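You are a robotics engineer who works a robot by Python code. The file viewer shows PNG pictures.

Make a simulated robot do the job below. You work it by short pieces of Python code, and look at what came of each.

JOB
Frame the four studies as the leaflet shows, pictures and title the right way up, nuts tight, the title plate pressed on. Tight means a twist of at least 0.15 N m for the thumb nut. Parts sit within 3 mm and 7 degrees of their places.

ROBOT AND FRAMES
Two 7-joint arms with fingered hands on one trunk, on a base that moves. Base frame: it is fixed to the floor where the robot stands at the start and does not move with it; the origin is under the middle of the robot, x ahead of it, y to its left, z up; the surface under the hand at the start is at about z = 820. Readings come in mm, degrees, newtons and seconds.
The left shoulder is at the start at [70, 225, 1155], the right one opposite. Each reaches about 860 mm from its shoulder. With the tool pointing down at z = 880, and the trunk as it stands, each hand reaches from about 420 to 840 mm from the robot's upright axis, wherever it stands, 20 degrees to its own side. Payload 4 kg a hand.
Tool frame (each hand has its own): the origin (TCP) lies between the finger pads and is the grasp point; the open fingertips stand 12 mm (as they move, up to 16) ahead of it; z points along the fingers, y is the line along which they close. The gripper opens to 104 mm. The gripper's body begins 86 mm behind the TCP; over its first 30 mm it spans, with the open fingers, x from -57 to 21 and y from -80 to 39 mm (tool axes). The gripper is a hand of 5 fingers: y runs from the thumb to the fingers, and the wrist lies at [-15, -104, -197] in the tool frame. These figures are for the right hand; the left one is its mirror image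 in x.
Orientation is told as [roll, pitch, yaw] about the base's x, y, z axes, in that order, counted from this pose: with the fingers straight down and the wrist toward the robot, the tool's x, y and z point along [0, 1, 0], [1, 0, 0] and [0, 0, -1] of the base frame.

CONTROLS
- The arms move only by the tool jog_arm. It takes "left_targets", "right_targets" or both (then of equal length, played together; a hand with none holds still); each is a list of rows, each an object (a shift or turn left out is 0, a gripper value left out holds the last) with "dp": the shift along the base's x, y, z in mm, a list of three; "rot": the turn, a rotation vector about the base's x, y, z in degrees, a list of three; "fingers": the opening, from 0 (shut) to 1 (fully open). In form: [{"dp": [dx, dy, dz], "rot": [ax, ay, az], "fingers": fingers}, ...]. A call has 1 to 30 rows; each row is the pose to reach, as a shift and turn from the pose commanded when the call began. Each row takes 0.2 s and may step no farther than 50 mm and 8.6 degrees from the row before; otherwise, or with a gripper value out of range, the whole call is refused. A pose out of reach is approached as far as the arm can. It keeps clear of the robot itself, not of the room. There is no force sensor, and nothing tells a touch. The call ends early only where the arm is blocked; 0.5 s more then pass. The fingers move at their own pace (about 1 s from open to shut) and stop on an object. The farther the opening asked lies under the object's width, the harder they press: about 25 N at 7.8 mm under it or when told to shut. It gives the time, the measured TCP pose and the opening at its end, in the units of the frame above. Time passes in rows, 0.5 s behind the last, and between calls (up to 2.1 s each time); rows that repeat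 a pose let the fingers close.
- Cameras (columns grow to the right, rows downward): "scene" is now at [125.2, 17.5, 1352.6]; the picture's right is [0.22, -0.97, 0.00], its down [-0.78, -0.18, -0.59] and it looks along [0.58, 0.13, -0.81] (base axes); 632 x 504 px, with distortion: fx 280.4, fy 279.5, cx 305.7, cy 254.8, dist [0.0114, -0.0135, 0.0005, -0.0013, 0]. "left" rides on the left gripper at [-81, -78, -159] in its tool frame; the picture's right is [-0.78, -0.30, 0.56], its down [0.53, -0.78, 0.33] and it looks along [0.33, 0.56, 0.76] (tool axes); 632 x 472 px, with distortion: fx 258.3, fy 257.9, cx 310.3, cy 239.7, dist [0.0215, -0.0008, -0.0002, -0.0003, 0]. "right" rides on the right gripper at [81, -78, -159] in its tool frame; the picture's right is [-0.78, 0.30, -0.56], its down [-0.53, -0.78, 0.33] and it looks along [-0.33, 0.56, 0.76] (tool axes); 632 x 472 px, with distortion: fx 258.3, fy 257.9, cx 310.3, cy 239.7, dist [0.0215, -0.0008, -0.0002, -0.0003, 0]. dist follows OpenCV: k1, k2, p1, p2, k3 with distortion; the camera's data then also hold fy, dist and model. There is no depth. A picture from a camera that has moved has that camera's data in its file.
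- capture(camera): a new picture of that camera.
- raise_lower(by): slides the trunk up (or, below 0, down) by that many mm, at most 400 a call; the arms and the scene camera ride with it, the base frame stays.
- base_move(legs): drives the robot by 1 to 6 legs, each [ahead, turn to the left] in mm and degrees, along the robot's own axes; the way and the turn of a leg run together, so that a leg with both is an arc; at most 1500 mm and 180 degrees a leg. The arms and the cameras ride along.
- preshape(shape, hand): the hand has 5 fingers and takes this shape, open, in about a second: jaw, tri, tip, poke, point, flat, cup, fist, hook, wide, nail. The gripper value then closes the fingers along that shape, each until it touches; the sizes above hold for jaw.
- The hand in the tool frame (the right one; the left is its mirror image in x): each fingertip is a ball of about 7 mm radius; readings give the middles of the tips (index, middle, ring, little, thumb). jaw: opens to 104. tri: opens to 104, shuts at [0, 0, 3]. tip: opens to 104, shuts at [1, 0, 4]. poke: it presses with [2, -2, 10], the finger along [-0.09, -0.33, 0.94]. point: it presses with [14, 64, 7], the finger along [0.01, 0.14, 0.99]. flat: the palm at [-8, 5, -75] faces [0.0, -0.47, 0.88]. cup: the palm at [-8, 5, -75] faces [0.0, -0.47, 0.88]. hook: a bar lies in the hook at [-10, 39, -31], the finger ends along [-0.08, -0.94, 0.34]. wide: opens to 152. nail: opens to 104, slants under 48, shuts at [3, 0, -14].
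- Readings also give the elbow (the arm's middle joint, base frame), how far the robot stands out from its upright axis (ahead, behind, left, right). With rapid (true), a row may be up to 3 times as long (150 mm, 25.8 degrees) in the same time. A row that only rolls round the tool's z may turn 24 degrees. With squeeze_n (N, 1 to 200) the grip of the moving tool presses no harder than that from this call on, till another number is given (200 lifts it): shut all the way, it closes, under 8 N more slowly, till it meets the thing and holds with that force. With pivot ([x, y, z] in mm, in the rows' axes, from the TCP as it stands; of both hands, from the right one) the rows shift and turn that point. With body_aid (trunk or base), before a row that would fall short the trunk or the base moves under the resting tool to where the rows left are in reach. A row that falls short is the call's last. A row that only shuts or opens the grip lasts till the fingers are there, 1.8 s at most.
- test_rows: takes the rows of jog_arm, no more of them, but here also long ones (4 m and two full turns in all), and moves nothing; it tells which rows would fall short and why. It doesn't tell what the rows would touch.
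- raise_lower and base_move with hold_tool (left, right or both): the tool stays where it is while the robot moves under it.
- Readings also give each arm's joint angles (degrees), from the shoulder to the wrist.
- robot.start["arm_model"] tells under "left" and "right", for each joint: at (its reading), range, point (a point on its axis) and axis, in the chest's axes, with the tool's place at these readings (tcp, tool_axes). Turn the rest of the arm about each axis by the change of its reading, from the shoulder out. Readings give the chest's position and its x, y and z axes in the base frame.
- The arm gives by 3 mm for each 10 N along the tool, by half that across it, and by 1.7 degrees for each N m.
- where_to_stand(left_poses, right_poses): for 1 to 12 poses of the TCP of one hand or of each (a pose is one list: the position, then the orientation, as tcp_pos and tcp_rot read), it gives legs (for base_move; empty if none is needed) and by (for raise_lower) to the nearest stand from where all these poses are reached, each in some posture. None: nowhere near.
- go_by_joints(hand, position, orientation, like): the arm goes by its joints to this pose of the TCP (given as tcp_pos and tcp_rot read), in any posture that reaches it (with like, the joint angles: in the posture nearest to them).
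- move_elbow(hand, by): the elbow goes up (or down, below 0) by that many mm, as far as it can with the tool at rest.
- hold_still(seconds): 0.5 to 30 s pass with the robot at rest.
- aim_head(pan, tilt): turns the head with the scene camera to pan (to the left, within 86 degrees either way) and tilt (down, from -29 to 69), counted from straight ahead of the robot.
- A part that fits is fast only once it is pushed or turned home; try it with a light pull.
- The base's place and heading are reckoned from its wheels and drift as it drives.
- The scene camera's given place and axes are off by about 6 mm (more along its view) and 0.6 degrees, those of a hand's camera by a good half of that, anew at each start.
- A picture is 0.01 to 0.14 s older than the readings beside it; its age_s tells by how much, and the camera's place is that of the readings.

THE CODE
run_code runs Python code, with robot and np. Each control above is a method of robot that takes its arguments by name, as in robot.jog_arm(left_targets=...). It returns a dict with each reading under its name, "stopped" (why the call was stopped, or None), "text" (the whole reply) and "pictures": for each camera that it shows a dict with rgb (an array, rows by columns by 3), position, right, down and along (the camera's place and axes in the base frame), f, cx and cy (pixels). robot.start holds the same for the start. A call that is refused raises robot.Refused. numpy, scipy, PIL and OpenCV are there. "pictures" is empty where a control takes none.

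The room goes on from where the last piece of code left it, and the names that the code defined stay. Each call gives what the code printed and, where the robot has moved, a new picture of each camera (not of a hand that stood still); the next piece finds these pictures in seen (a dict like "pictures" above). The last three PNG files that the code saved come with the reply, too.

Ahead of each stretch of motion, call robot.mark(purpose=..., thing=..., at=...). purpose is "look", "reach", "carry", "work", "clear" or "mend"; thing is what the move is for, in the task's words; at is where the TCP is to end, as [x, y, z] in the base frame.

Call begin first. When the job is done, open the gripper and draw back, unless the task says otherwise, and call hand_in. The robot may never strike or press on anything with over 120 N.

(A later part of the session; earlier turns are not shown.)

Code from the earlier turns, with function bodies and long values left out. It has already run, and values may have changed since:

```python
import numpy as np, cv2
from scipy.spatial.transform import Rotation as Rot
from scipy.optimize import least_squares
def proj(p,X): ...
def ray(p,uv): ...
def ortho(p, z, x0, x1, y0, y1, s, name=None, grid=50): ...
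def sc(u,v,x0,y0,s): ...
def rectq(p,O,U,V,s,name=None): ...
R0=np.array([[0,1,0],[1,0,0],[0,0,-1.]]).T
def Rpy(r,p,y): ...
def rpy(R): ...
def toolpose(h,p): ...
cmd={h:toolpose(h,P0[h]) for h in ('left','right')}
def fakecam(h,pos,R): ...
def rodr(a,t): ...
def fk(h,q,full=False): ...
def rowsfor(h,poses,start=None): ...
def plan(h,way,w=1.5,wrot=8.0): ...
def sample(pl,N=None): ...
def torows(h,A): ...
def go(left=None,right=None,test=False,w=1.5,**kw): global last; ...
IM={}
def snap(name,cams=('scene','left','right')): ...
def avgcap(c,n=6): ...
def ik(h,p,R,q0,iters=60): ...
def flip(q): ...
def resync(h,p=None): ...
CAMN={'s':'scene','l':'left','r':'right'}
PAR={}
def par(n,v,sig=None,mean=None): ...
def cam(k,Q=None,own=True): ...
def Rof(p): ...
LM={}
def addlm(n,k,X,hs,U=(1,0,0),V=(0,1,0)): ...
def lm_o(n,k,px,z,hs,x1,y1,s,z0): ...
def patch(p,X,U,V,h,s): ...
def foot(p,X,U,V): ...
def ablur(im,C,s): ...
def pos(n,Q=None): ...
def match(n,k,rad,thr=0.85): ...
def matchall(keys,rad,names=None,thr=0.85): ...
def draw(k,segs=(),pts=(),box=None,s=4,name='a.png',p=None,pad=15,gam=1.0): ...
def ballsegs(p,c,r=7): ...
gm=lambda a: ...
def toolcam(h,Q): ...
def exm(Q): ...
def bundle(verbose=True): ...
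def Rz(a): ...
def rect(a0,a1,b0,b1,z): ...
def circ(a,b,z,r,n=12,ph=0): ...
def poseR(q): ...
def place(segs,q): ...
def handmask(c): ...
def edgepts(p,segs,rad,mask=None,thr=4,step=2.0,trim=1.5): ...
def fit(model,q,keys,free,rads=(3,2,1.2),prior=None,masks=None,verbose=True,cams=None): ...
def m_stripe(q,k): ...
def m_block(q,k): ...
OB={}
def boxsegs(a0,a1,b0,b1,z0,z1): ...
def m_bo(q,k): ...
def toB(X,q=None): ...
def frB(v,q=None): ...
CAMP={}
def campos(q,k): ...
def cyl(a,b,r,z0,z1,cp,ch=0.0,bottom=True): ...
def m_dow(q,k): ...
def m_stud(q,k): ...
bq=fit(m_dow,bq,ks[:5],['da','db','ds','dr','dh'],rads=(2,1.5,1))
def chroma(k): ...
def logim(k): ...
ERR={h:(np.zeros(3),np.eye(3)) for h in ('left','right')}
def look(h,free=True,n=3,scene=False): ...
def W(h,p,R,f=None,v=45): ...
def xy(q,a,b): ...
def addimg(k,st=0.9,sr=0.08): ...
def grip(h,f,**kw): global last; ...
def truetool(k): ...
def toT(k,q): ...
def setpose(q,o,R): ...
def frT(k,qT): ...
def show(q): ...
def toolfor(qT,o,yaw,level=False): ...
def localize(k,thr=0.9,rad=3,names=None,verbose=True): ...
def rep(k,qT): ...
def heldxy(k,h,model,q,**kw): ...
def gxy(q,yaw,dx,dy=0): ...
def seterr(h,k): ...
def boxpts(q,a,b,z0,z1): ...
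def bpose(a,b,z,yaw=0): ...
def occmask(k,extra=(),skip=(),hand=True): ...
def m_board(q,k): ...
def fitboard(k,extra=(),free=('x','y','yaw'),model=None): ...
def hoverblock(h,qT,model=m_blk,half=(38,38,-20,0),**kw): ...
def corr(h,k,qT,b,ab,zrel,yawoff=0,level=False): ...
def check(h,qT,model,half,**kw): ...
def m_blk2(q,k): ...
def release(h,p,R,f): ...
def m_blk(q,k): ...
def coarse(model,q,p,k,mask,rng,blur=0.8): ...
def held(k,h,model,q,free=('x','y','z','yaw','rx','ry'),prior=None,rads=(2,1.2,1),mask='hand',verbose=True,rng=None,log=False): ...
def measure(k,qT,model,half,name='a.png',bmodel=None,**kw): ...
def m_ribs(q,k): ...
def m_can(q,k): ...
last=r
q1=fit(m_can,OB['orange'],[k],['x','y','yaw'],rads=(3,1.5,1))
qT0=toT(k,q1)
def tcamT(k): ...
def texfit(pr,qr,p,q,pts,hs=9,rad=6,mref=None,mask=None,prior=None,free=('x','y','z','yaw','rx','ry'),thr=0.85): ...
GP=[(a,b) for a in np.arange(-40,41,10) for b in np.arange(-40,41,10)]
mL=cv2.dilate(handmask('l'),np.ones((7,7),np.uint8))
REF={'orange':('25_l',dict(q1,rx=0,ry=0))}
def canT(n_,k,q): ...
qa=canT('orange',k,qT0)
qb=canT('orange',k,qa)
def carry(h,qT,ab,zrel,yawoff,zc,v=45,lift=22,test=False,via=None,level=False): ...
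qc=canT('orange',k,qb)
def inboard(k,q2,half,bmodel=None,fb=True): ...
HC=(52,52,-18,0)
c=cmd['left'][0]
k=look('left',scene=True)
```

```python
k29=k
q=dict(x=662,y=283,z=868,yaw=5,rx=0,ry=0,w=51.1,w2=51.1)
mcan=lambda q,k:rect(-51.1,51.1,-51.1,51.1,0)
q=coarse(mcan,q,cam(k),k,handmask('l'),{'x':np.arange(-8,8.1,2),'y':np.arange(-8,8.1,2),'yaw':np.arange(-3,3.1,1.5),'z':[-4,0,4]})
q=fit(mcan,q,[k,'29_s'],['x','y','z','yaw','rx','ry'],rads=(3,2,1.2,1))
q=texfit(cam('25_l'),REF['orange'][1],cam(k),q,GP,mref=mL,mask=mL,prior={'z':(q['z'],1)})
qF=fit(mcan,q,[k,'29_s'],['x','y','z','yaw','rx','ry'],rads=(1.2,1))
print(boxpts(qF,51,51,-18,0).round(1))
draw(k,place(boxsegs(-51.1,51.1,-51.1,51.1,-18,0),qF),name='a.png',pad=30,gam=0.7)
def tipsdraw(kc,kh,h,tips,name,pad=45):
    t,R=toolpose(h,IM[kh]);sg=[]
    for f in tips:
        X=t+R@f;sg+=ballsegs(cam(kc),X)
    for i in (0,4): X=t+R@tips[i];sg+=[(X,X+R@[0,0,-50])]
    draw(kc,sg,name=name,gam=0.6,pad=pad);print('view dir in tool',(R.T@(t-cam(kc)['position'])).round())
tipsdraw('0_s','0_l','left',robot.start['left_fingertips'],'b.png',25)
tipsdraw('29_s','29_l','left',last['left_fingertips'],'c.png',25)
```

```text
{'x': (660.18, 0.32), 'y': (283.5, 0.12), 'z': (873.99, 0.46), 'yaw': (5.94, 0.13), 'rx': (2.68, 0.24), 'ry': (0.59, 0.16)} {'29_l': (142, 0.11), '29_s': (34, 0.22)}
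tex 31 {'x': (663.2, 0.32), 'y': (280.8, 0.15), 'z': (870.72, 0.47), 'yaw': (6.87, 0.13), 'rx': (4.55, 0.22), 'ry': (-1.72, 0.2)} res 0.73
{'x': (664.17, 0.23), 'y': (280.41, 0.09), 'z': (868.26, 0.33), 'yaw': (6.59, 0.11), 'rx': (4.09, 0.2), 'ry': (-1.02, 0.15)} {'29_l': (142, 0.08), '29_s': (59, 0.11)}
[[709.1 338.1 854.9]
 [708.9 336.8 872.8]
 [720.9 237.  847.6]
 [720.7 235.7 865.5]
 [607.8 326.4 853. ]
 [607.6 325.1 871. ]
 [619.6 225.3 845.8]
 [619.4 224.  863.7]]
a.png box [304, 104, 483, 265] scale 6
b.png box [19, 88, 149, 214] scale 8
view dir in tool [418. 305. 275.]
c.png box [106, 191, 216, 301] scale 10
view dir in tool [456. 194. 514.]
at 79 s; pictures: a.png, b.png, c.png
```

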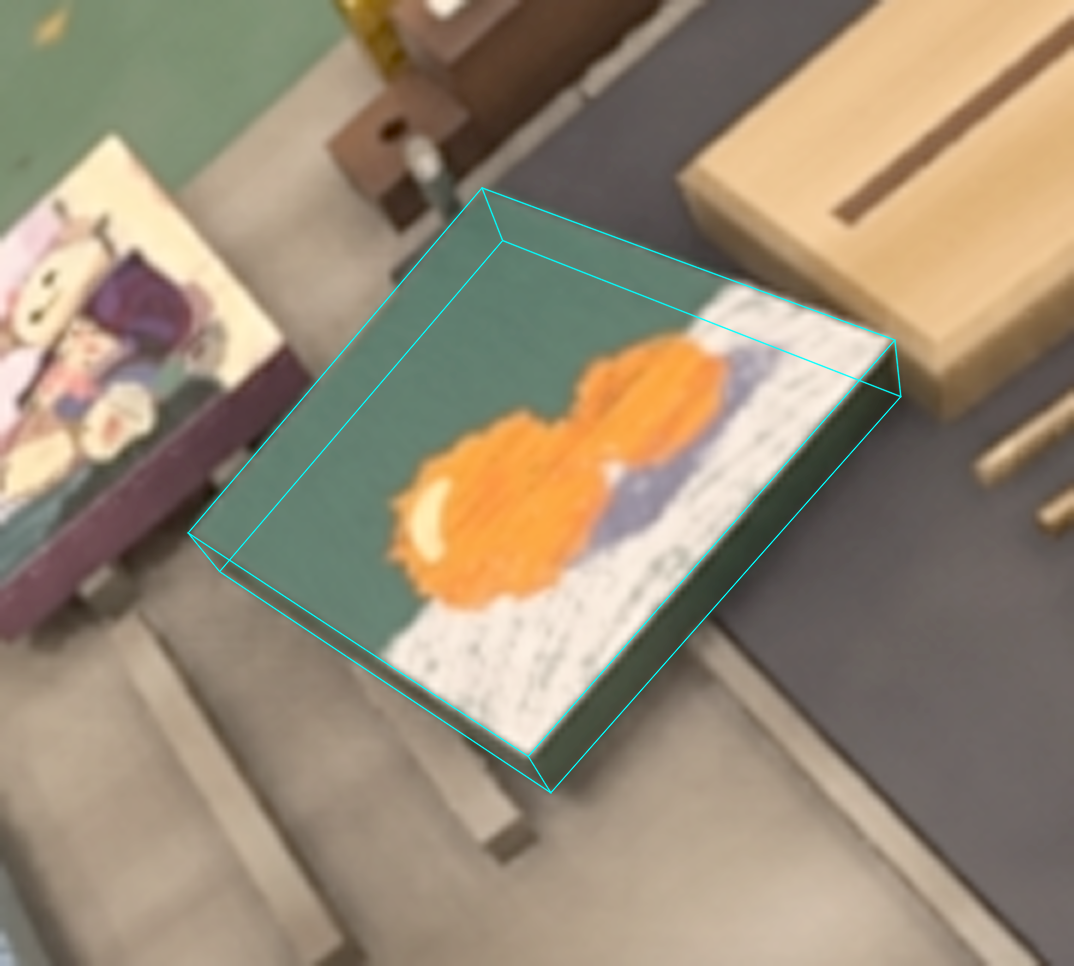

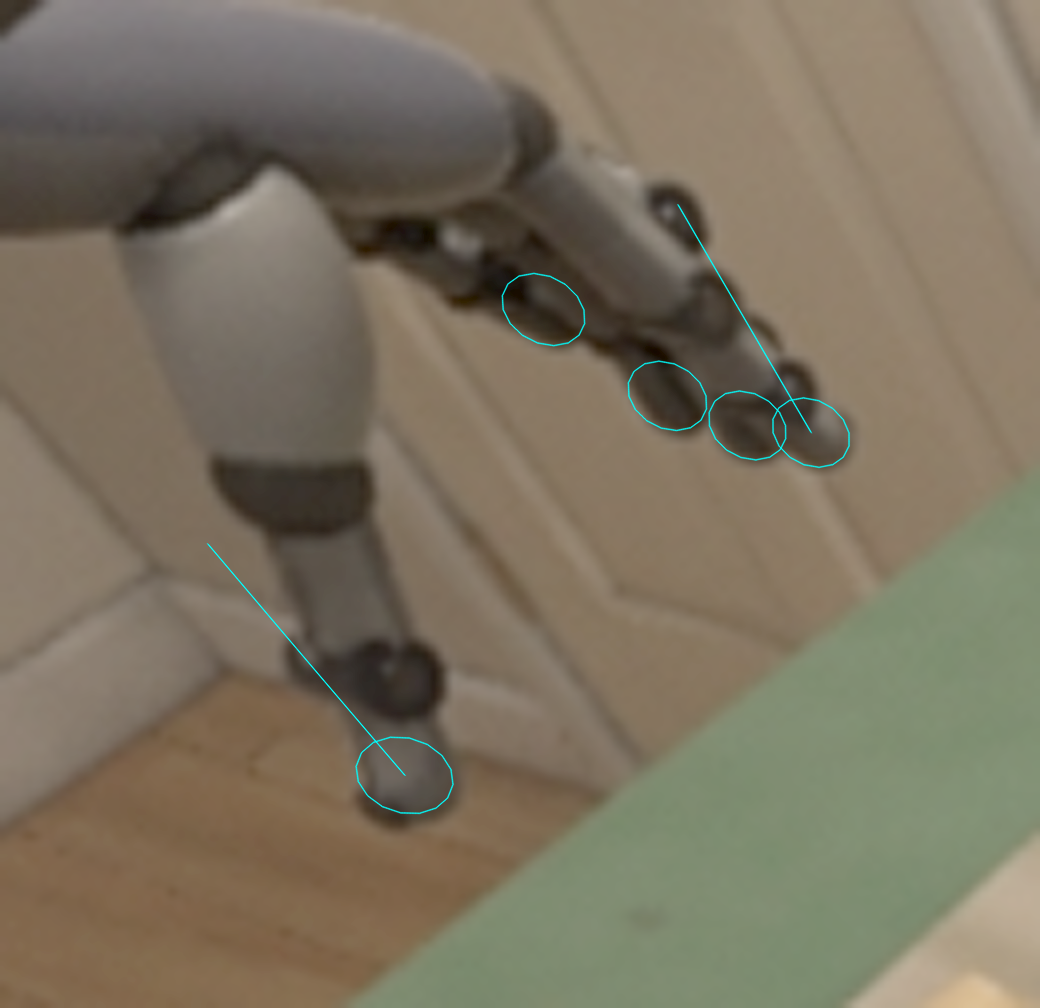

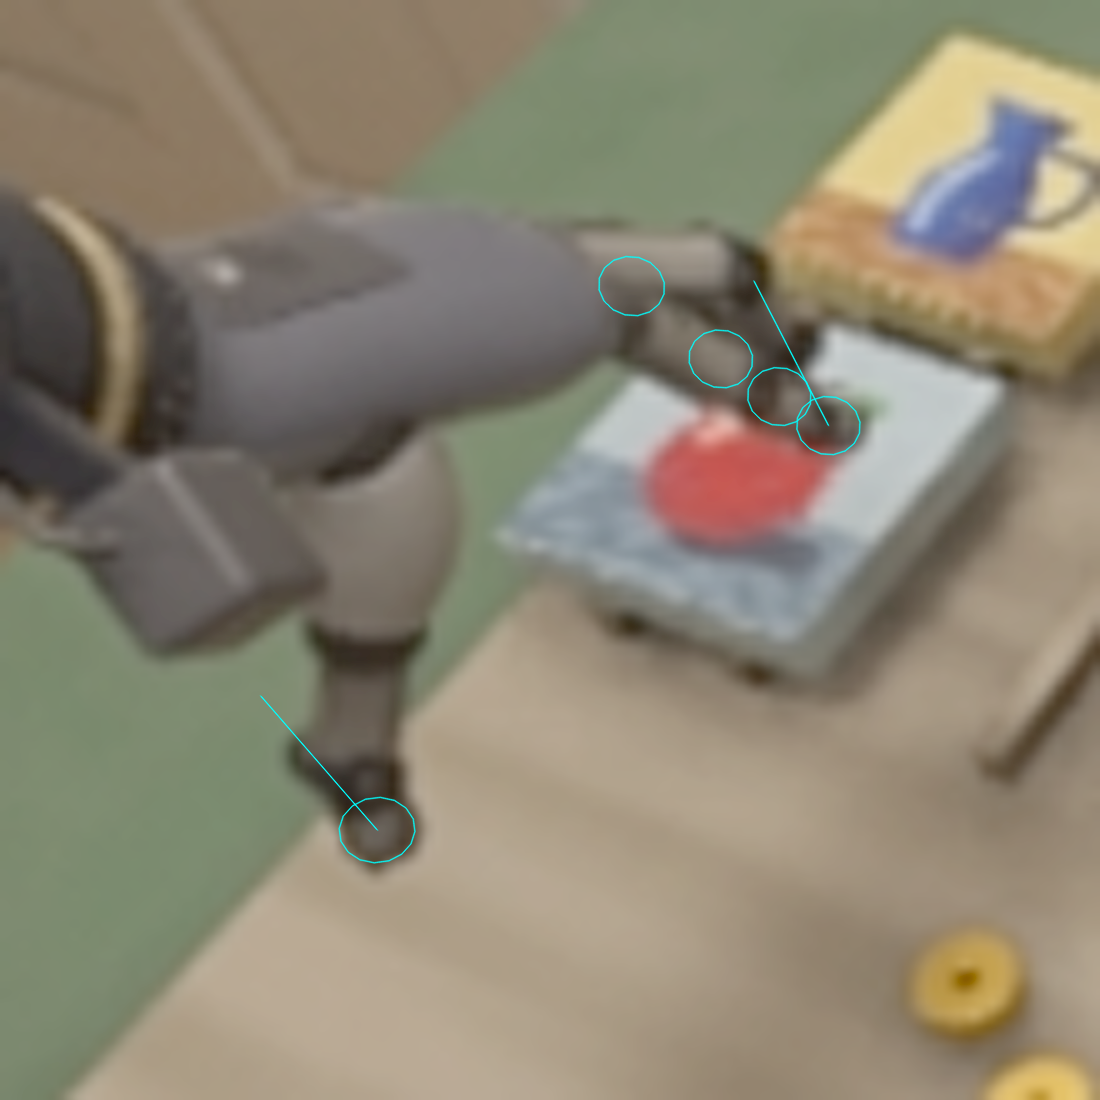

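```python
def ontool(kc,kh,h,uv,x):
    t,R=toolpose(h,IM[kh]);p=cam(kc);o=R.T@(p['position']-t);d=R.T@ray(p,uv);return (o+d*(x-o[0])/d[0]).round(1)
for nm,px,x in [('th tip',(405,775),0),('th end',(398,827),0),('th inner tip',(455,770),0),('th inner joint',(445,680),0),('th joint mid',(372,680),0),('th outer joint',(288,660),0),('th outer tip',(358,790),0),('th mcp',(295,495),0),('th inner mcp',(372,500),0),('ix tip',(811,432),-6),('ix dip',(775,385),-6),('ix pip',(700,310),-6),('ix mcp',(520,150),-6)]:
    print(nm,ontool('0_s','0_l','left',sc(*px,19,88,8),x))
tipsdraw('28_l','12_r','right',last['right_fingertips'],'a.png',40)
tipsdraw('14_l','12_r','right',last['right_fingertips'],'b.png',40)
print(last['right_fingertips'])
```

```text
th tip [  0.  -58.8   2.8]
th end [  0.  -66.5   8.8]
th inner tip [ -0.  -50.5   8.3]
th inner joint [  0.  -40.5  -5. ]
th joint mid [  0.  -51.7 -13.6]
th outer joint [  0.  -61.4 -25.3]
th outer tip [  0.  -67.5  -1. ]
th mcp [  0.  -40.8 -44.8]
th inner mcp [  0.  -29.7 -36.5]
ix tip [-6.  58.5  3.4]
ix dip [-6.  56.5 -8.8]
ix pip [ -6.   49.8 -29.2]
ix mcp [ -6.   33.2 -69.6]
a.png box [0, 0, 187, 139] scale 5
view dir in tool [-359.  149.   28.]
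b.png box [0, 0, 94, 150] scale 7
view dir in tool [-738.  106.   -8.]
[[6.3, 46.9, 4.1], [-11.7, 48.1, 3.7], [-26.2, 47.4, -0.1], [-41.8, 47.3, -13.8], [-0.3, -49.1, 4.1]]
at 79 s; pictures: a.png, b.png
```

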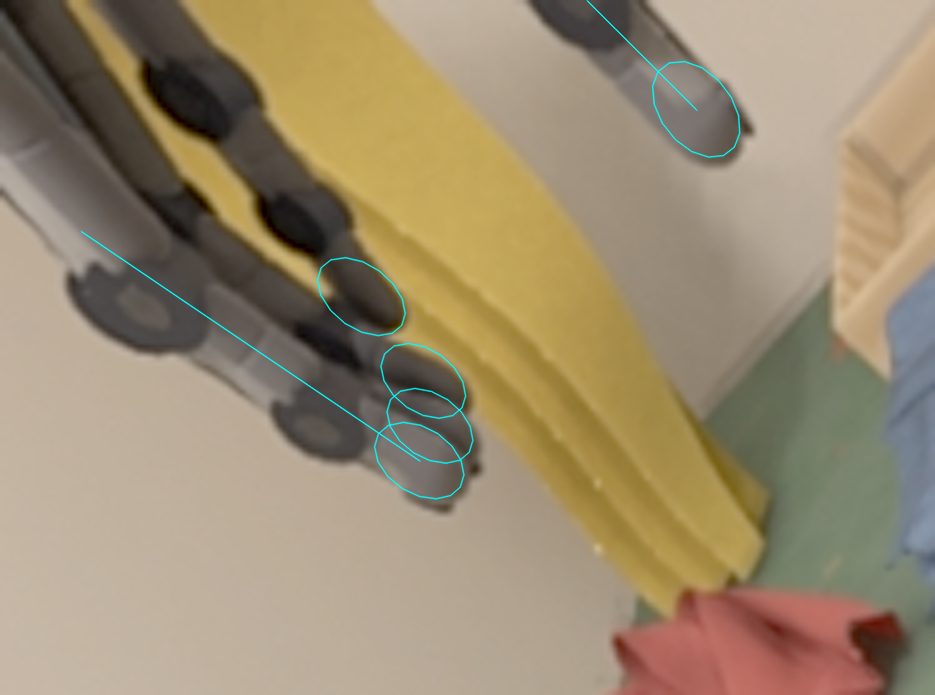

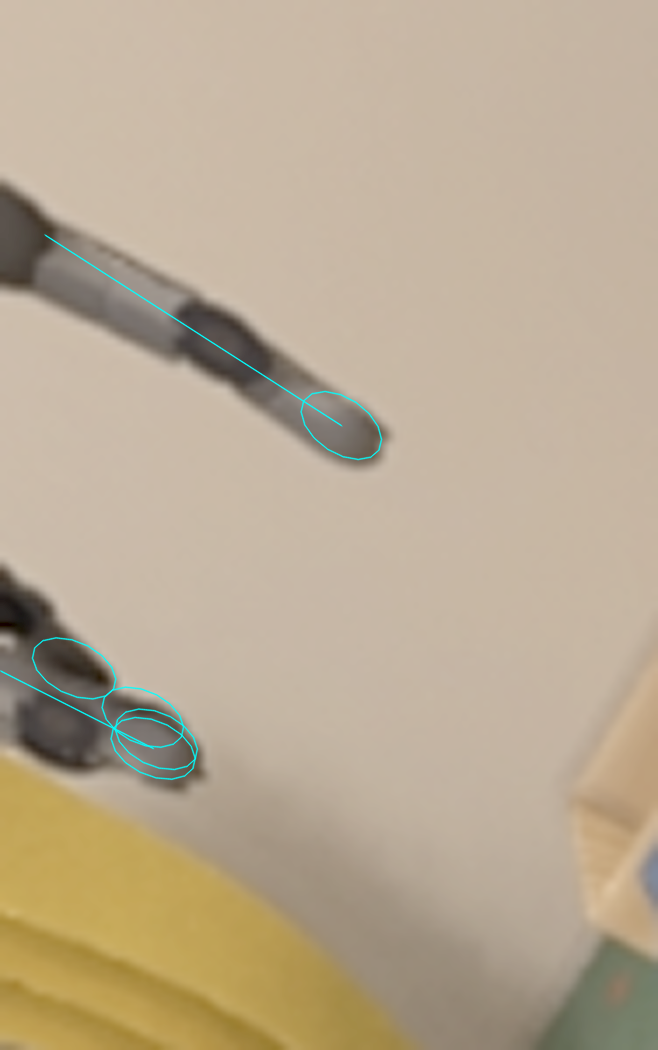

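```python
q=OB['apple'];yw=q['yaw'];g=gxy(q,yw,3,6)
robot.mark(purpose='reach',thing='study of the apple',at=[*map(float,g),865])
ERR['left']=(np.array([-0.5,-1.5,1.0]),np.eye(3))
go(left=[W('left',[g[0]-15,g[1]-8,925],yw,0.8,40),W('left',[*g,905],yw,0.8,25),W('left',[*g,886],yw,0.8,14)])
k=look('left');localize(k)
q1=fit(mcan,dict(q,rx=0,ry=0),[k],['x','y','yaw'],rads=(3,1.5,1))
qj=fit(mcan,dict(OB['jug'],rx=0,ry=0),[k],['x','y'],rads=(2,1.5,1))
print(show(toT(k,q1)),show(toT(k,qj)))
t,R=truetool(k);sg=place(mcan(q1,k),q1)+place(mcan(qj,k),qj)
for f in last['left_fingertips']: sg+=ballsegs(cam(k),t+R@f)
draw(k,sg,name='a.png',pad=20);
```

```text
left cmd [682.1 475.9 887. ] [ 0.   0.  -9.8] read [685.1, 476.0, 887.6] [0.2, -0.1, -9.9] grip 117.7 q [15.3, 51.6, -12.5, 77.0, 62.1, -51.3, -15.8] t 81.1
30_l tool [683.78 475.96 887.12] [ 0.03 -0.13 -9.82] cmd-meas [-1.7  -0.04 -0.12] [-0.01  0.14  0.04] tips [[-6.8, 65.2, -1.1], [10.7, 67.6, -1.1], [27.8, 68.3, -5.1], [43.2, 65.7, -25.4], [-0.6, -67.7, -3.5]] w 117.7
30_l loc [-0.61  0.42  0.2  -0.01  0.01  0.  ] [0.5  0.42 0.48] ['owl', 'h1'] 0.13
{'x': (688.81, 0.07), 'y': (479.45, 0.05), 'yaw': (-9.63, 0.08)} {'30_l': (85, 0.13)}
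{'x': (809.25, 0.11), 'y': (458.51, 0.08)} {'30_l': (89, 0.14)}
{'x': 5.02, 'y': 4.02, 'z': -15.19, 'yaw': 0.19, 'rx': -0.01, 'ry': 0.12} {'x': 127.27, 'y': 3.92, 'z': -15.59, 'yaw': 0.13, 'rx': -0.01, 'ry': 0.12}
a.png box [203, 107, 424, 421] scale 3
at 81 s; pictures: scene, left, a.png
```

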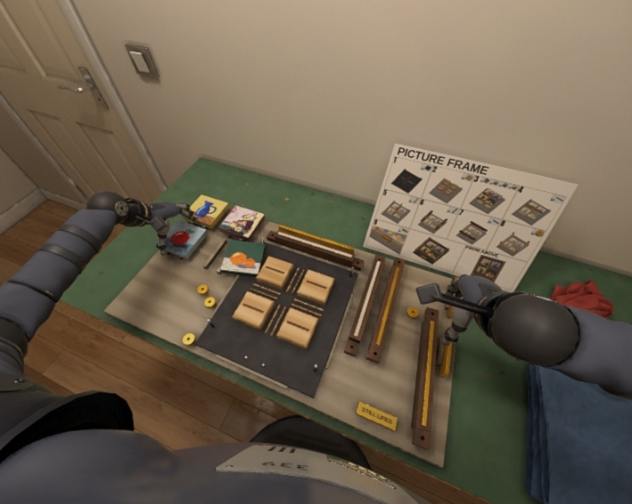

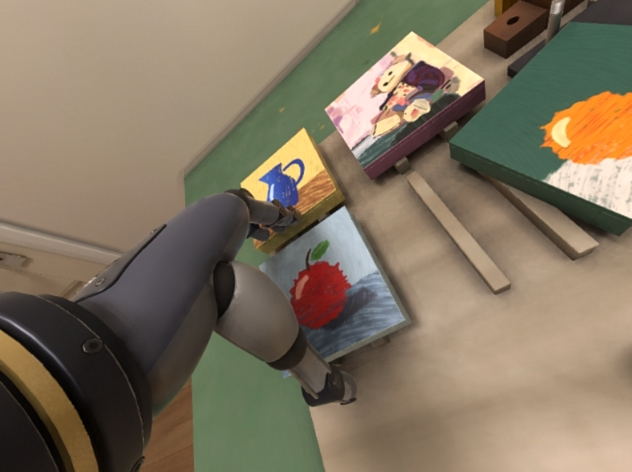

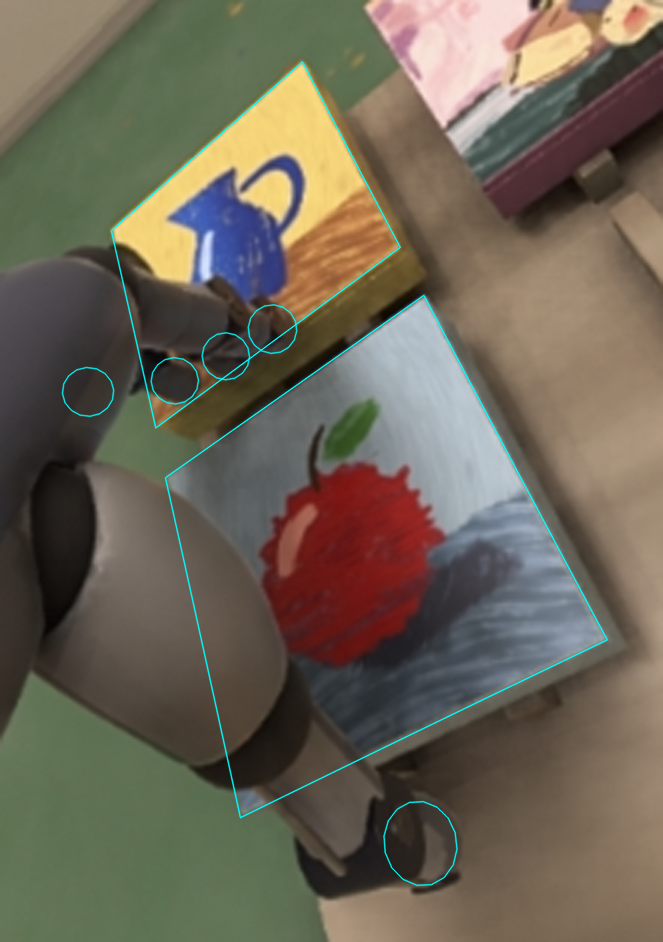

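```python
REF['apple']=(k,dict(q1))
seterr('left',k);g=gxy(q1,q1['yaw'],3,6.3)
go(left=[W('left',[*g,880],q1['yaw'],None,5),W('left',[*g,864.5],q1['yaw'],None,7)],w=1)
print(last['left_fingertips'])
grip('left',0,squeeze_n=10)
k=look('left',free=False);LM['apple']['gone']=True;localize(k)
qT0=toT(k,q1);print(show(qT0));qa=canT('apple',k,qT0)
```

```text
left cmd [681.  477.1 864.2] [-0.   0.1 -9.6] read [681.1, 478.7, 863.1] [0.2, -0.1, -9.9] grip 124.2 q [14.6, 49.9, -13.0, 74.0, 62.3, -48.7, -18.5] t 82.5
[[-7.0, 70.1, -5.1], [10.7, 67.6, -1.1], [27.8, 68.3, -5.1], [43.2, 65.7, -25.4], [-0.6, -67.7, -3.5]]
left grip 101.6 [[-6.3, 61.4, 2.1], [10.9, 57.2, 4.5], [28.1, 56.9, 0.3], [42.4, 50.4, -15.0], [-0.3, -60.2, 0.8]] [681.0, 477.7, 864.8] None t 83.8
31_l tool [680.85 476.86 863.99] [-0.12  0.03 -9.8 ] cmd-meas [0.18 0.26 0.22] [0.12 0.07 0.21] tips [[-6.3, 61.4, 2.1], [10.9, 57.2, 4.5], [28.1, 56.9, 0.3], [42.4, 50.4, -15.0], [-0.3, -60.2, 0.8]] w 101.6
31_l loc [ 0.04  1.11  0.14  0.04 -0.01  0.02] [0.47 0.38 0.42] ['jug', 'owl'] 0.09
{'x': 7.57, 'y': 2.65, 'z': 7.93, 'yaw': 0.15, 'rx': 0.08, 'ry': -0.03}
few patches 1
at 84 s; pictures: scene, left
```

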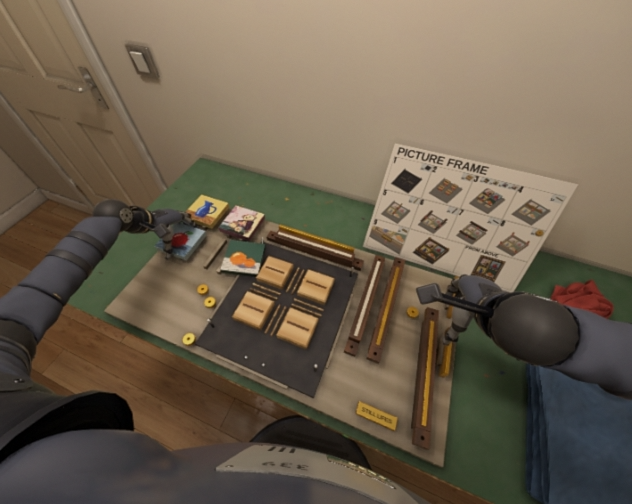

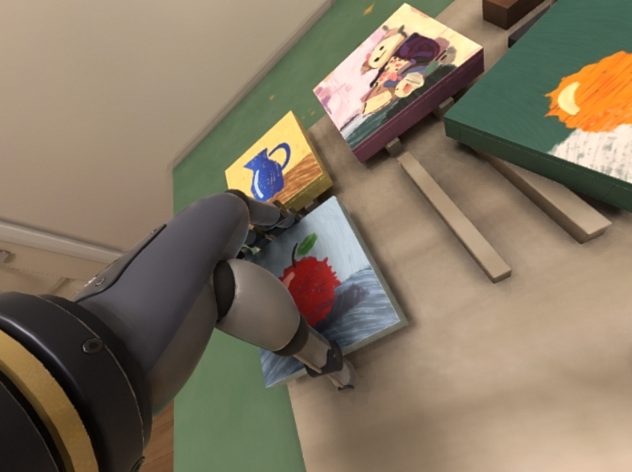

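```python
def canT(n_,k,q):
    kr,qr=REF[n_];p=tcamT(k);CAMP[k+'T']=p['position']
    q=coarse(mcan,q,p,k+'T',handmask('l'),{'x':np.arange(-10,10.1,1),'y':np.arange(-4,4.1,1),'yaw':np.arange(-4,4.1,1)})
    return texfit(cam(kr),qr,p,q,GP,mref=mL,mask=mL,prior={'z':(q['z'],2),'rx':(q['rx'],2),'ry':(q['ry'],2)})
qa=canT('apple',k,qT0);print(show(frT(k,qa)))
t,R=truetool(k);sg=place(boxsegs(-51.1,51.1,-51.1,51.1,-18,0),qa)
for f in last['left_fingertips']: sg+=ballsegs(tcamT(k),R0@f)
draw(k,sg,p=tcamT(k),name='a.png',pad=20,gam=0.7)
robot.mark(purpose='carry',thing='study of the apple to the far right block',at=[*map(float,frB([58,-63,20]))])
c=cmd['left'][0];go(left=[(c+[0,0,6],None,None,4)],w=1)
k=look('left');qb=canT('apple',k,qa)
r=robot.hold_still(seconds=2);last=r
k=look('left');qc=canT('apple',k,qb)
```

```text
tex 20 {'x': (1.02, 0.26), 'y': (2.73, 0.17), 'z': (7.08, 0.42), 'yaw': (0.74, 0.14), 'rx': (-0.12, 0.43), 'ry': (-0.78, 0.38)} res 0.37
{'x': 682.36, 'y': 480.64, 'z': 871.26, 'yaw': -9.04, 'rx': -0.2, 'ry': -0.75}
a.png box [215, 174, 428, 407] scale 4
left cmd [681.  477.1 870.2] [-0.   0.1 -9.6] read [682.1, 477.3, 870.6] [0.1, 0.3, -9.9] grip 101.8 q [15.2, 50.4, -13.0, 74.4, 62.4, -49.9, -17.9] t 84.9
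32_l tool [681.65 477.8  869.81] [-0.14  0.29 -9.83] cmd-meas [-0.61 -0.68  0.4 ] [ 0.09 -0.19  0.24] tips [[-7.1, 59.9, 1.8], [10.7, 57.3, 3.8], [26.7, 57.0, 0.4], [42.3, 49.7, -16.2], [0.0, -59.4, 1.4]] w 101.8
tex 22 {'x': (1.75, 0.27), 'y': (2.95, 0.17), 'z': (4.82, 0.47), 'yaw': (0.03, 0.15), 'rx': (3.56, 0.49), 'ry': (0.08, 0.37)} res 0.47
33_l tool [681.51 478.1  869.8 ] [-0.05  0.4  -9.82] cmd-meas [-0.47 -0.99  0.41] [-0.02 -0.28  0.23] tips [[-6.7, 58.9, 2.1], [10.7, 57.3, 3.8], [27.8, 56.2, 0.1], [43.0, 51.7, -16.2], [0.8, -58.5, 2.7]] w 100.2
tex 23 {'x': (1.24, 0.25), 'y': (3.1, 0.17), 'z': (2.94, 0.44), 'yaw': (0.56, 0.13), 'rx': (1.75, 0.43), 'ry': (-1.99, 0.36)} res 0.53
at 87 s; pictures: scene, left, a.png
```

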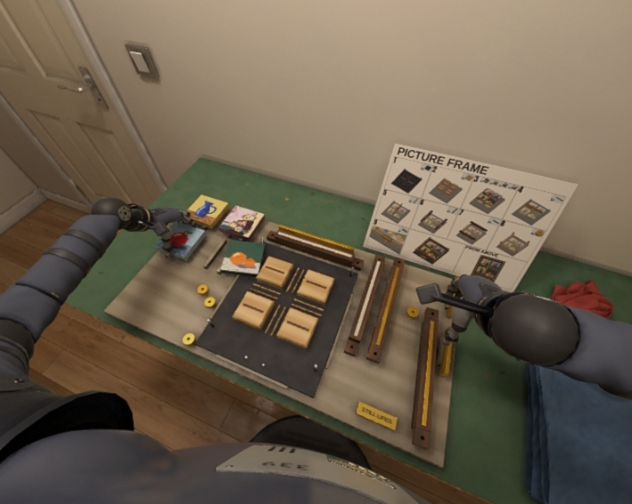

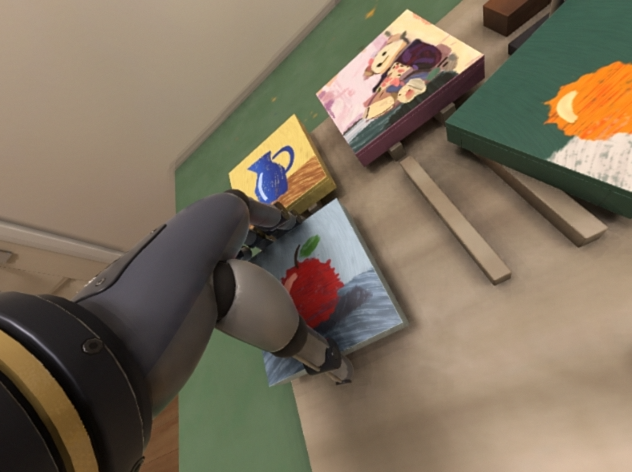

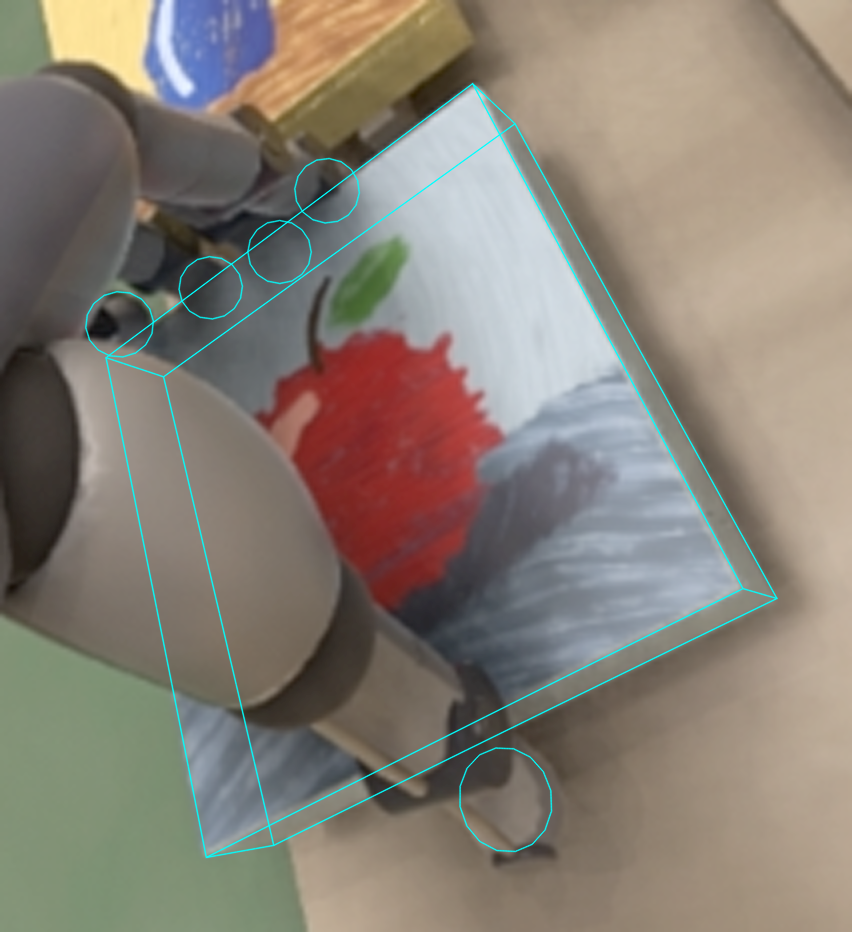

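```python
def depth(qT,tips):
    R=poseR(qT);t=np.array([qT[a] for a in 'xyz']);o=(np.array(tips)@R0.T-t)@R
    print('tips in canvas frame',o.round(1).tolist())
depth(qc,last['left_fingertips'])
c=cmd['left'][0];go(left=[(c+[0,0,5],None,None,5)],w=0.5)
k=look('left');qd=canT('apple',k,qc);depth(qd,last['left_fingertips']);print(show(frT(k,qd)))
r=robot.hold_still(seconds=1.5);last=r
k=look('left');qe=canT('apple',k,qd);depth(qe,last['left_fingertips']);print(show(frT(k,qe)))
sg=place(boxsegs(-51.1,51.1,-51.1,51.1,-18,0),qe)
draw(k,sg[:4],p=tcamT(k),name='a.png',pad=20,gam=0.7);
```

```text
tips in canvas frame [[57.3, -10.6, -6.7], [55.9, 6.8, -8.9], [55.1, 24.0, -5.7], [51.3, 39.7, 10.3], [-59.9, -1.8, -3.5]]
left cmd [681.  477.1 875.2] [-0.   0.1 -9.6] read [683.0, 477.7, 875.0] [0.1, 0.3, -9.9] grip 98.1 q [15.3, 50.7, -12.9, 75.1, 62.3, -50.4, -17.3] t 87.6
34_l tool [682.12 477.98 874.61] [-0.05  0.31 -9.81] cmd-meas [-1.09 -0.86  0.6 ] [ 0.   -0.19  0.22] tips [[-6.9, 58.4, 3.3], [11.0, 56.5, 4.6], [27.8, 56.2, 0.1], [43.0, 51.7, -16.2], [1.2, -57.2, 2.3]] w 98.1
tex 24 {'x': (0.77, 0.24), 'y': (2.9, 0.16), 'z': (0.77, 0.43), 'yaw': (0.43, 0.13), 'rx': (3.35, 0.46), 'ry': (-3.69, 0.4)} res 0.39
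tips in canvas frame [[57.2, -10.7, -7.2], [55.3, 7.1, -9.4], [55.4, 24.2, -5.9], [52.1, 40.4, 9.8], [-58.1, -1.2, 0.7]]
{'x': 683.38, 'y': 480.7, 'z': 875.38, 'yaw': -9.37, 'rx': 3.31, 'ry': -3.37}
35_l tool [682.21 478.12 874.68] [-0.06  0.32 -9.82] cmd-meas [-1.18 -1.    0.53] [ 0.01 -0.2   0.23] tips [[-6.9, 58.4, 3.3], [11.0, 56.5, 4.6], [27.8, 56.2, 0.1], [42.3, 51.8, -16.2], [-0.1, -57.7, 1.6]] w 100.8
tex 24 {'x': (0.59, 0.24), 'y': (2.49, 0.16), 'z': (0.72, 0.44), 'yaw': (0.93, 0.13), 'rx': (3.2, 0.45), 'ry': (-3.75, 0.4)} res 0.37
tips in canvas frame [[57.3, -10.7, -7.2], [55.6, 7.1, -9.4], [55.8, 24.1, -5.8], [52.7, 39.6, 9.9], [-58.4, -1.6, 1.6]]
{'x': 683.23, 'y': 480.47, 'z': 875.4, 'yaw': -8.89, 'rx': 3.14, 'ry': -3.43}
a.png box [221, 178, 426, 407] scale 4
at 89 s; pictures: scene, left, a.png
```

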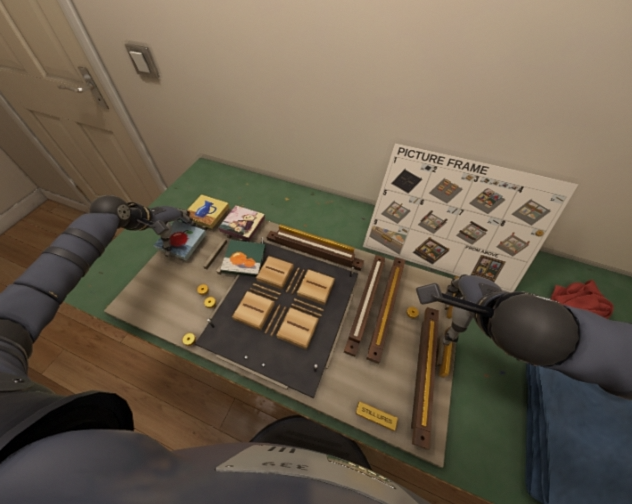

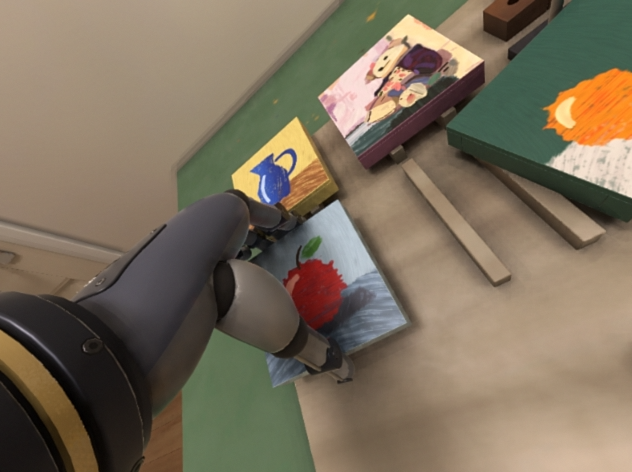

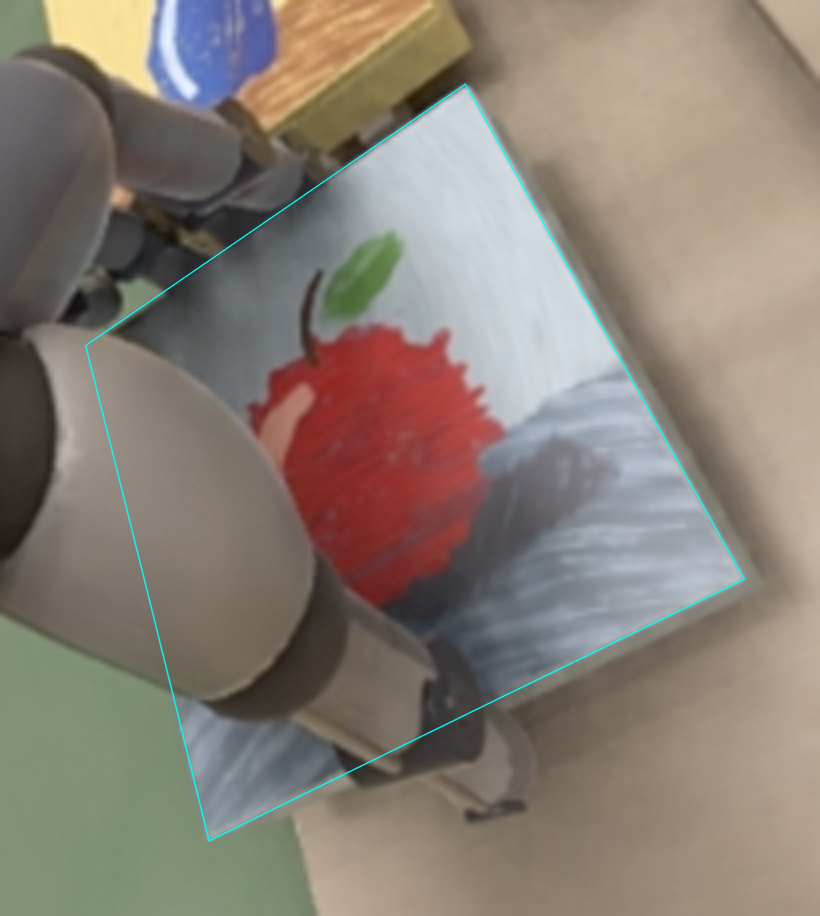

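```python
c=cmd['left'][0];go(left=[(c+[0,0,4],None,None,4)],w=0.5)
k=look('left');qf=canT('apple',k,qe);depth(qf,last['left_fingertips']);print(show(frT(k,qf)))
```

```text
left cmd [681.  477.1 879.2] [-0.   0.1 -9.6] read [683.2, 477.3, 881.6] [0.2, 0.3, -9.8] grip 96.4 q [15.7, 51.2, -12.8, 75.7, 62.2, -51.3, -16.7] t 89.9
36_l tool [682.07 478.11 882.38] [ 0.01  0.32 -9.75] cmd-meas [-1.04 -0.99 -3.17] [-0.05 -0.19  0.17] tips [[-5.6, 55.3, 3.5], [11.3, 52.8, 4.4], [27.3, 52.2, 1.6], [41.6, 47.0, -14.0], [1.1, -52.3, 4.4]] w 96.4
tex 25 {'x': (-2.56, 0.21), 'y': (2.68, 0.15), 'z': (-2.83, 0.39), 'yaw': (0.88, 0.12), 'rx': (0.26, 0.43), 'ry': (-6.61, 0.39)} res 0.45
tips in canvas frame [[57.3, -9.2, -7.3], [54.9, 7.7, -8.0], [54.9, 23.8, -5.2], [51.8, 38.2, 10.8], [-49.6, -0.8, 4.2]]
{'x': 679.99, 'y': 481.19, 'z': 879.56, 'yaw': -8.88, 'rx': 0.27, 'ry': -6.3}
at 90 s; pictures: scene, left
```

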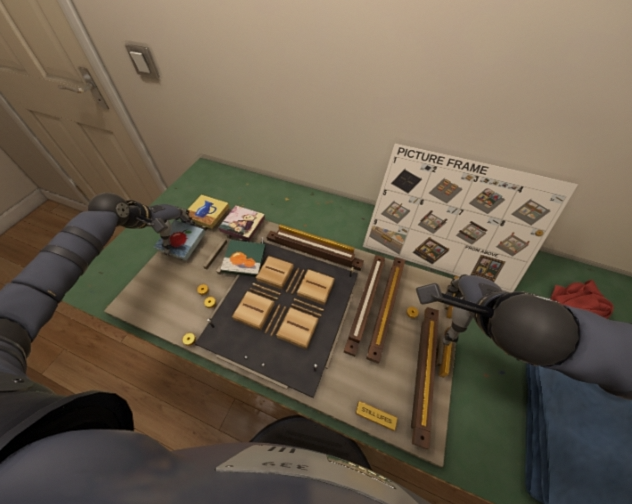

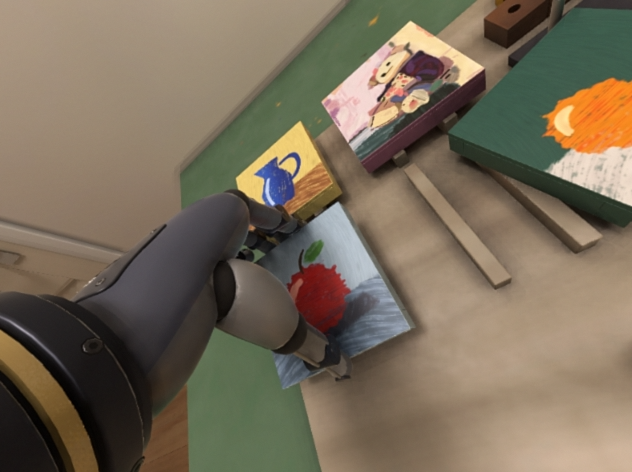

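```python
robot.mark(purpose='mend',thing='study of the apple: set down and grip anew',at=[670,478,880])
c,Rc=cmd['left'];piv=c+Rc@[0,-52,4];dR=Rot.from_rotvec(5*Rc[:,0],degrees=True).as_matrix()
print((dR@(Rc@[0,105,0])).round(1))
go(left=[(piv+dR@(c-piv)+[0,0,1.5],dR@Rc,None,4)],w=0.5)
grip('left',0.76)
go(left=[(np.array([c[0]-9,c[1]+1,882]),Rc,0.88,8)],w=0.8)
k=look('left');localize(k)
q1=coarse(mcan,dict(REF['apple'][1],x=680),cam(k),k,handmask('l'),{'x':np.arange(-12,12.1,1),'y':np.arange(-5,5.1,1),'yaw':np.arange(-4,4.1,1)})
q1=fit(mcan,q1,[k],['x','y','yaw'],rads=(2,1.5,1));print(show(toT(k,q1)))
```

```text
[103.1 -17.4  -9.4]
left cmd [681.2 477.1 876.2] [-0.   5.1 -9.6] read [682.6, 478.0, 880.1] [-0.1, 5.2, -9.9] grip 92.8 q [20.1, 50.5, -15.7, 73.1, 60.6, -56.6, -15.7] t 90.8
left grip 113.6 [[-6.1, 59.7, 2.2], [11.5, 64.7, 1.1], [27.9, 64.2, -2.9], [43.3, 61.8, -22.2], [0.1, -67.4, -2.3]] [681.9, 478.3, 876.4] None t 91.7
left cmd [672.  478.1 882. ] [-0.   0.1 -9.6] read [672.4, 480.8, 881.4] [0.1, 0.4, -9.8] grip 133.3 q [12.9, 52.5, -11.7, 77.9, 62.8, -50.7, -15.8] t 92.7
37_l tool [674.19 479.59 882.08] [ 0.06  0.3  -9.8 ] cmd-meas [-2.15 -1.47 -0.08] [-0.11 -0.17  0.21] tips [[-6.2, 73.4, -6.4], [10.6, 73.9, -6.2], [28.8, 73.7, -8.8], [44.1, 70.0, -29.8], [0.0, -74.5, -6.9]] w 133.3
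37_l loc [-0.77  0.   -0.95  0.01  0.04 -0.01] [0.72 0.46 0.63] ['owl'] 0.08
{'x': (677.18, 0.08), 'y': (481.37, 0.05), 'yaw': (-9.34, 0.08)} {'37_l': (74, 0.13)}
{'x': 3.57, 'y': 2.38, 'z': -8.94, 'yaw': 0.47, 'rx': -0.07, 'ry': -0.35}
at 93 s; pictures: scene, left
```

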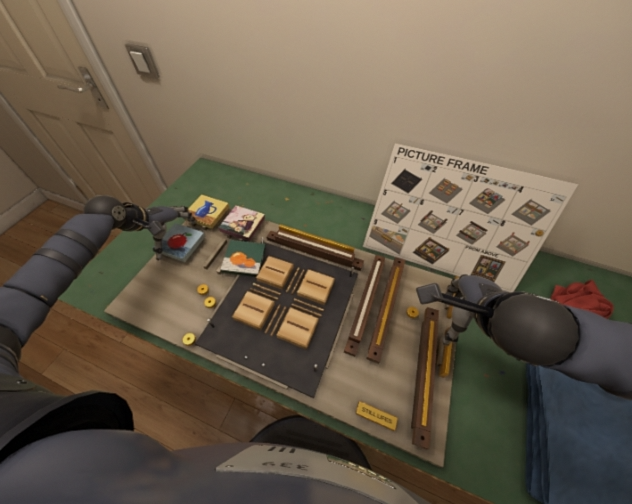

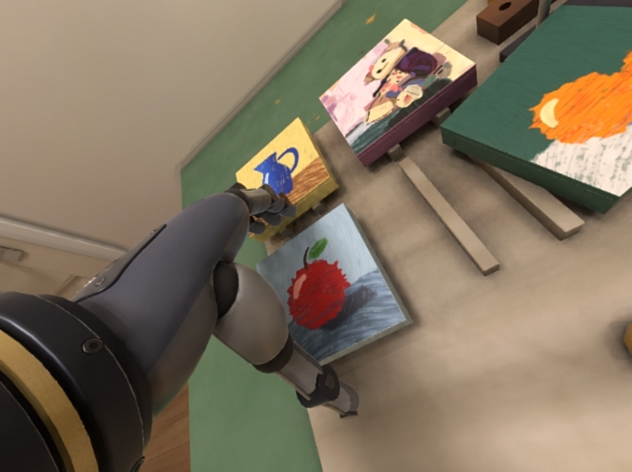

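```python
qa=canT('apple',k,toT(k,q1));print(show(frT(k,qa)))
ortho(cam(k),854,590,790,280,540,4,'a.png',grid=20)
qF=fit(mcan,qF,['29_l','29_s','30_l','37_l'],['x','y','z','yaw','rx','ry'],rads=(2,1.2,1))
```

```text
tex 30 {'x': (4.02, 0.2), 'y': (2.79, 0.14), 'z': (-10.24, 0.37), 'yaw': (0.46, 0.09), 'rx': (0.25, 0.25), 'ry': (-0.65, 0.26)} res 0.31
{'x': 677.68, 'y': 481.69, 'z': 870.81, 'yaw': -9.34, 'rx': 0.32, 'ry': -0.3}
{'x': (663.74, 0.09), 'y': (280.49, 0.07), 'z': (868.89, 0.13), 'yaw': (6.74, 0.05), 'rx': (4.17, 0.05), 'ry': (-0.97, 0.08)} {'29_l': (143, 0.09), '29_s': (59, 0.1), '30_l': (81, 0.24), '37_l': (93, 0.2)}
at 93 s; pictures: a.png
```

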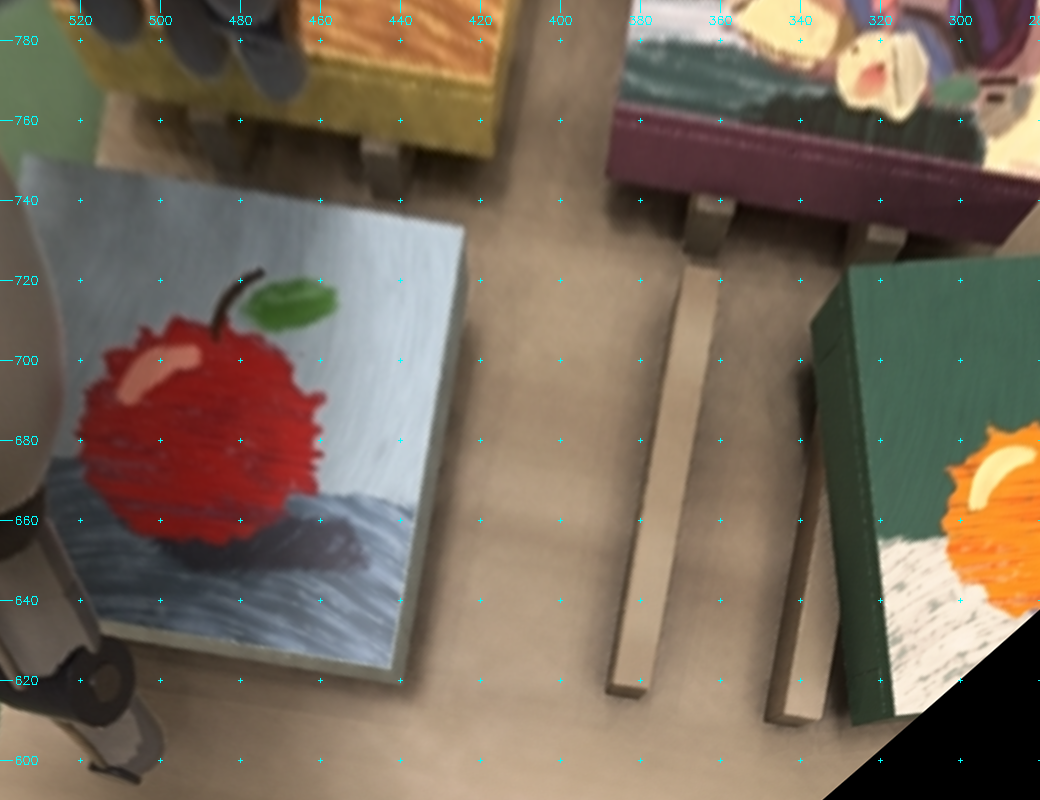

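```python
seterr('left',k);ERR['left']=(ERR['left'][0]*[1,1,0.3],ERR['left'][1])
yw=q1['yaw'];g=gxy(q1,yw,4,-3.5);Rl=Rpy(0,-3,yw)
go(left=[W('left',[*g,880],Rl,0.8,6),W('left',[*g,864.1],Rl,0.8,7)],w=1)
print(last['left_fingertips'])
grip('left',0,squeeze_n=3)
k=look('left',free=False);localize(k)
qa=canT('apple',k,toT(k,q1));depth(qa,last['left_fingertips']);print(show(frT(k,qa)))
```

```text
left cmd [678.7 475.4 864.4] [-0.1 -3.2 -9.1] read [678.7, 477.2, 862.3] [0.1, -2.9, -9.3] grip 121.9 q [11.6, 50.1, -11.2, 75.8, 62.9, -45.3, -18.4] t 94.2
[[-5.7, 68.7, -1.6], [11.0, 68.6, -1.3], [27.8, 68.2, -5.3], [42.8, 65.6, -24.2], [0.2, -67.9, -4.0]]
left grip 100.7 [[-5.9, 58.8, 3.1], [10.7, 55.4, 4.0], [28.2, 54.9, -0.2], [43.4, 53.6, -16.4], [0.4, -65.3, -1.9]] [679.6, 476.4, 864.4] None t 95.5
38_l tool [678.58 476.9  864.11] [-0.01 -2.75 -9.24] cmd-meas [ 0.13 -1.54  0.27] [-0.14 -0.46  0.12] tips [[-5.9, 58.8, 3.1], [10.7, 55.4, 4.0], [28.2, 54.9, -0.2], [43.4, 53.6, -16.4], [0.4, -65.3, -1.9]] w 100.7
38_l loc [-0.08  0.21 -0.08  0.03  0.   -0.01] [0.49 0.39 0.42] ['jug', 'owl'] 0.1
tex 19 {'x': (-0.89, 0.29), 'y': (4.87, 0.2), 'z': (7.53, 0.47), 'yaw': (0.49, 0.13), 'rx': (-0.07, 0.43), 'ry': (2.18, 0.33)} res 0.29
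tips in canvas frame [[60.0, -11.3, -8.4], [56.7, 5.4, -9.4], [56.2, 22.9, -5.2], [54.4, 38.0, 11.0], [-64.2, -3.9, -8.1]]
{'x': 678.06, 'y': 482.17, 'z': 871.54, 'yaw': -8.76, 'rx': -0.08, 'ry': -0.57}
at 95 s; pictures: scene, left
```

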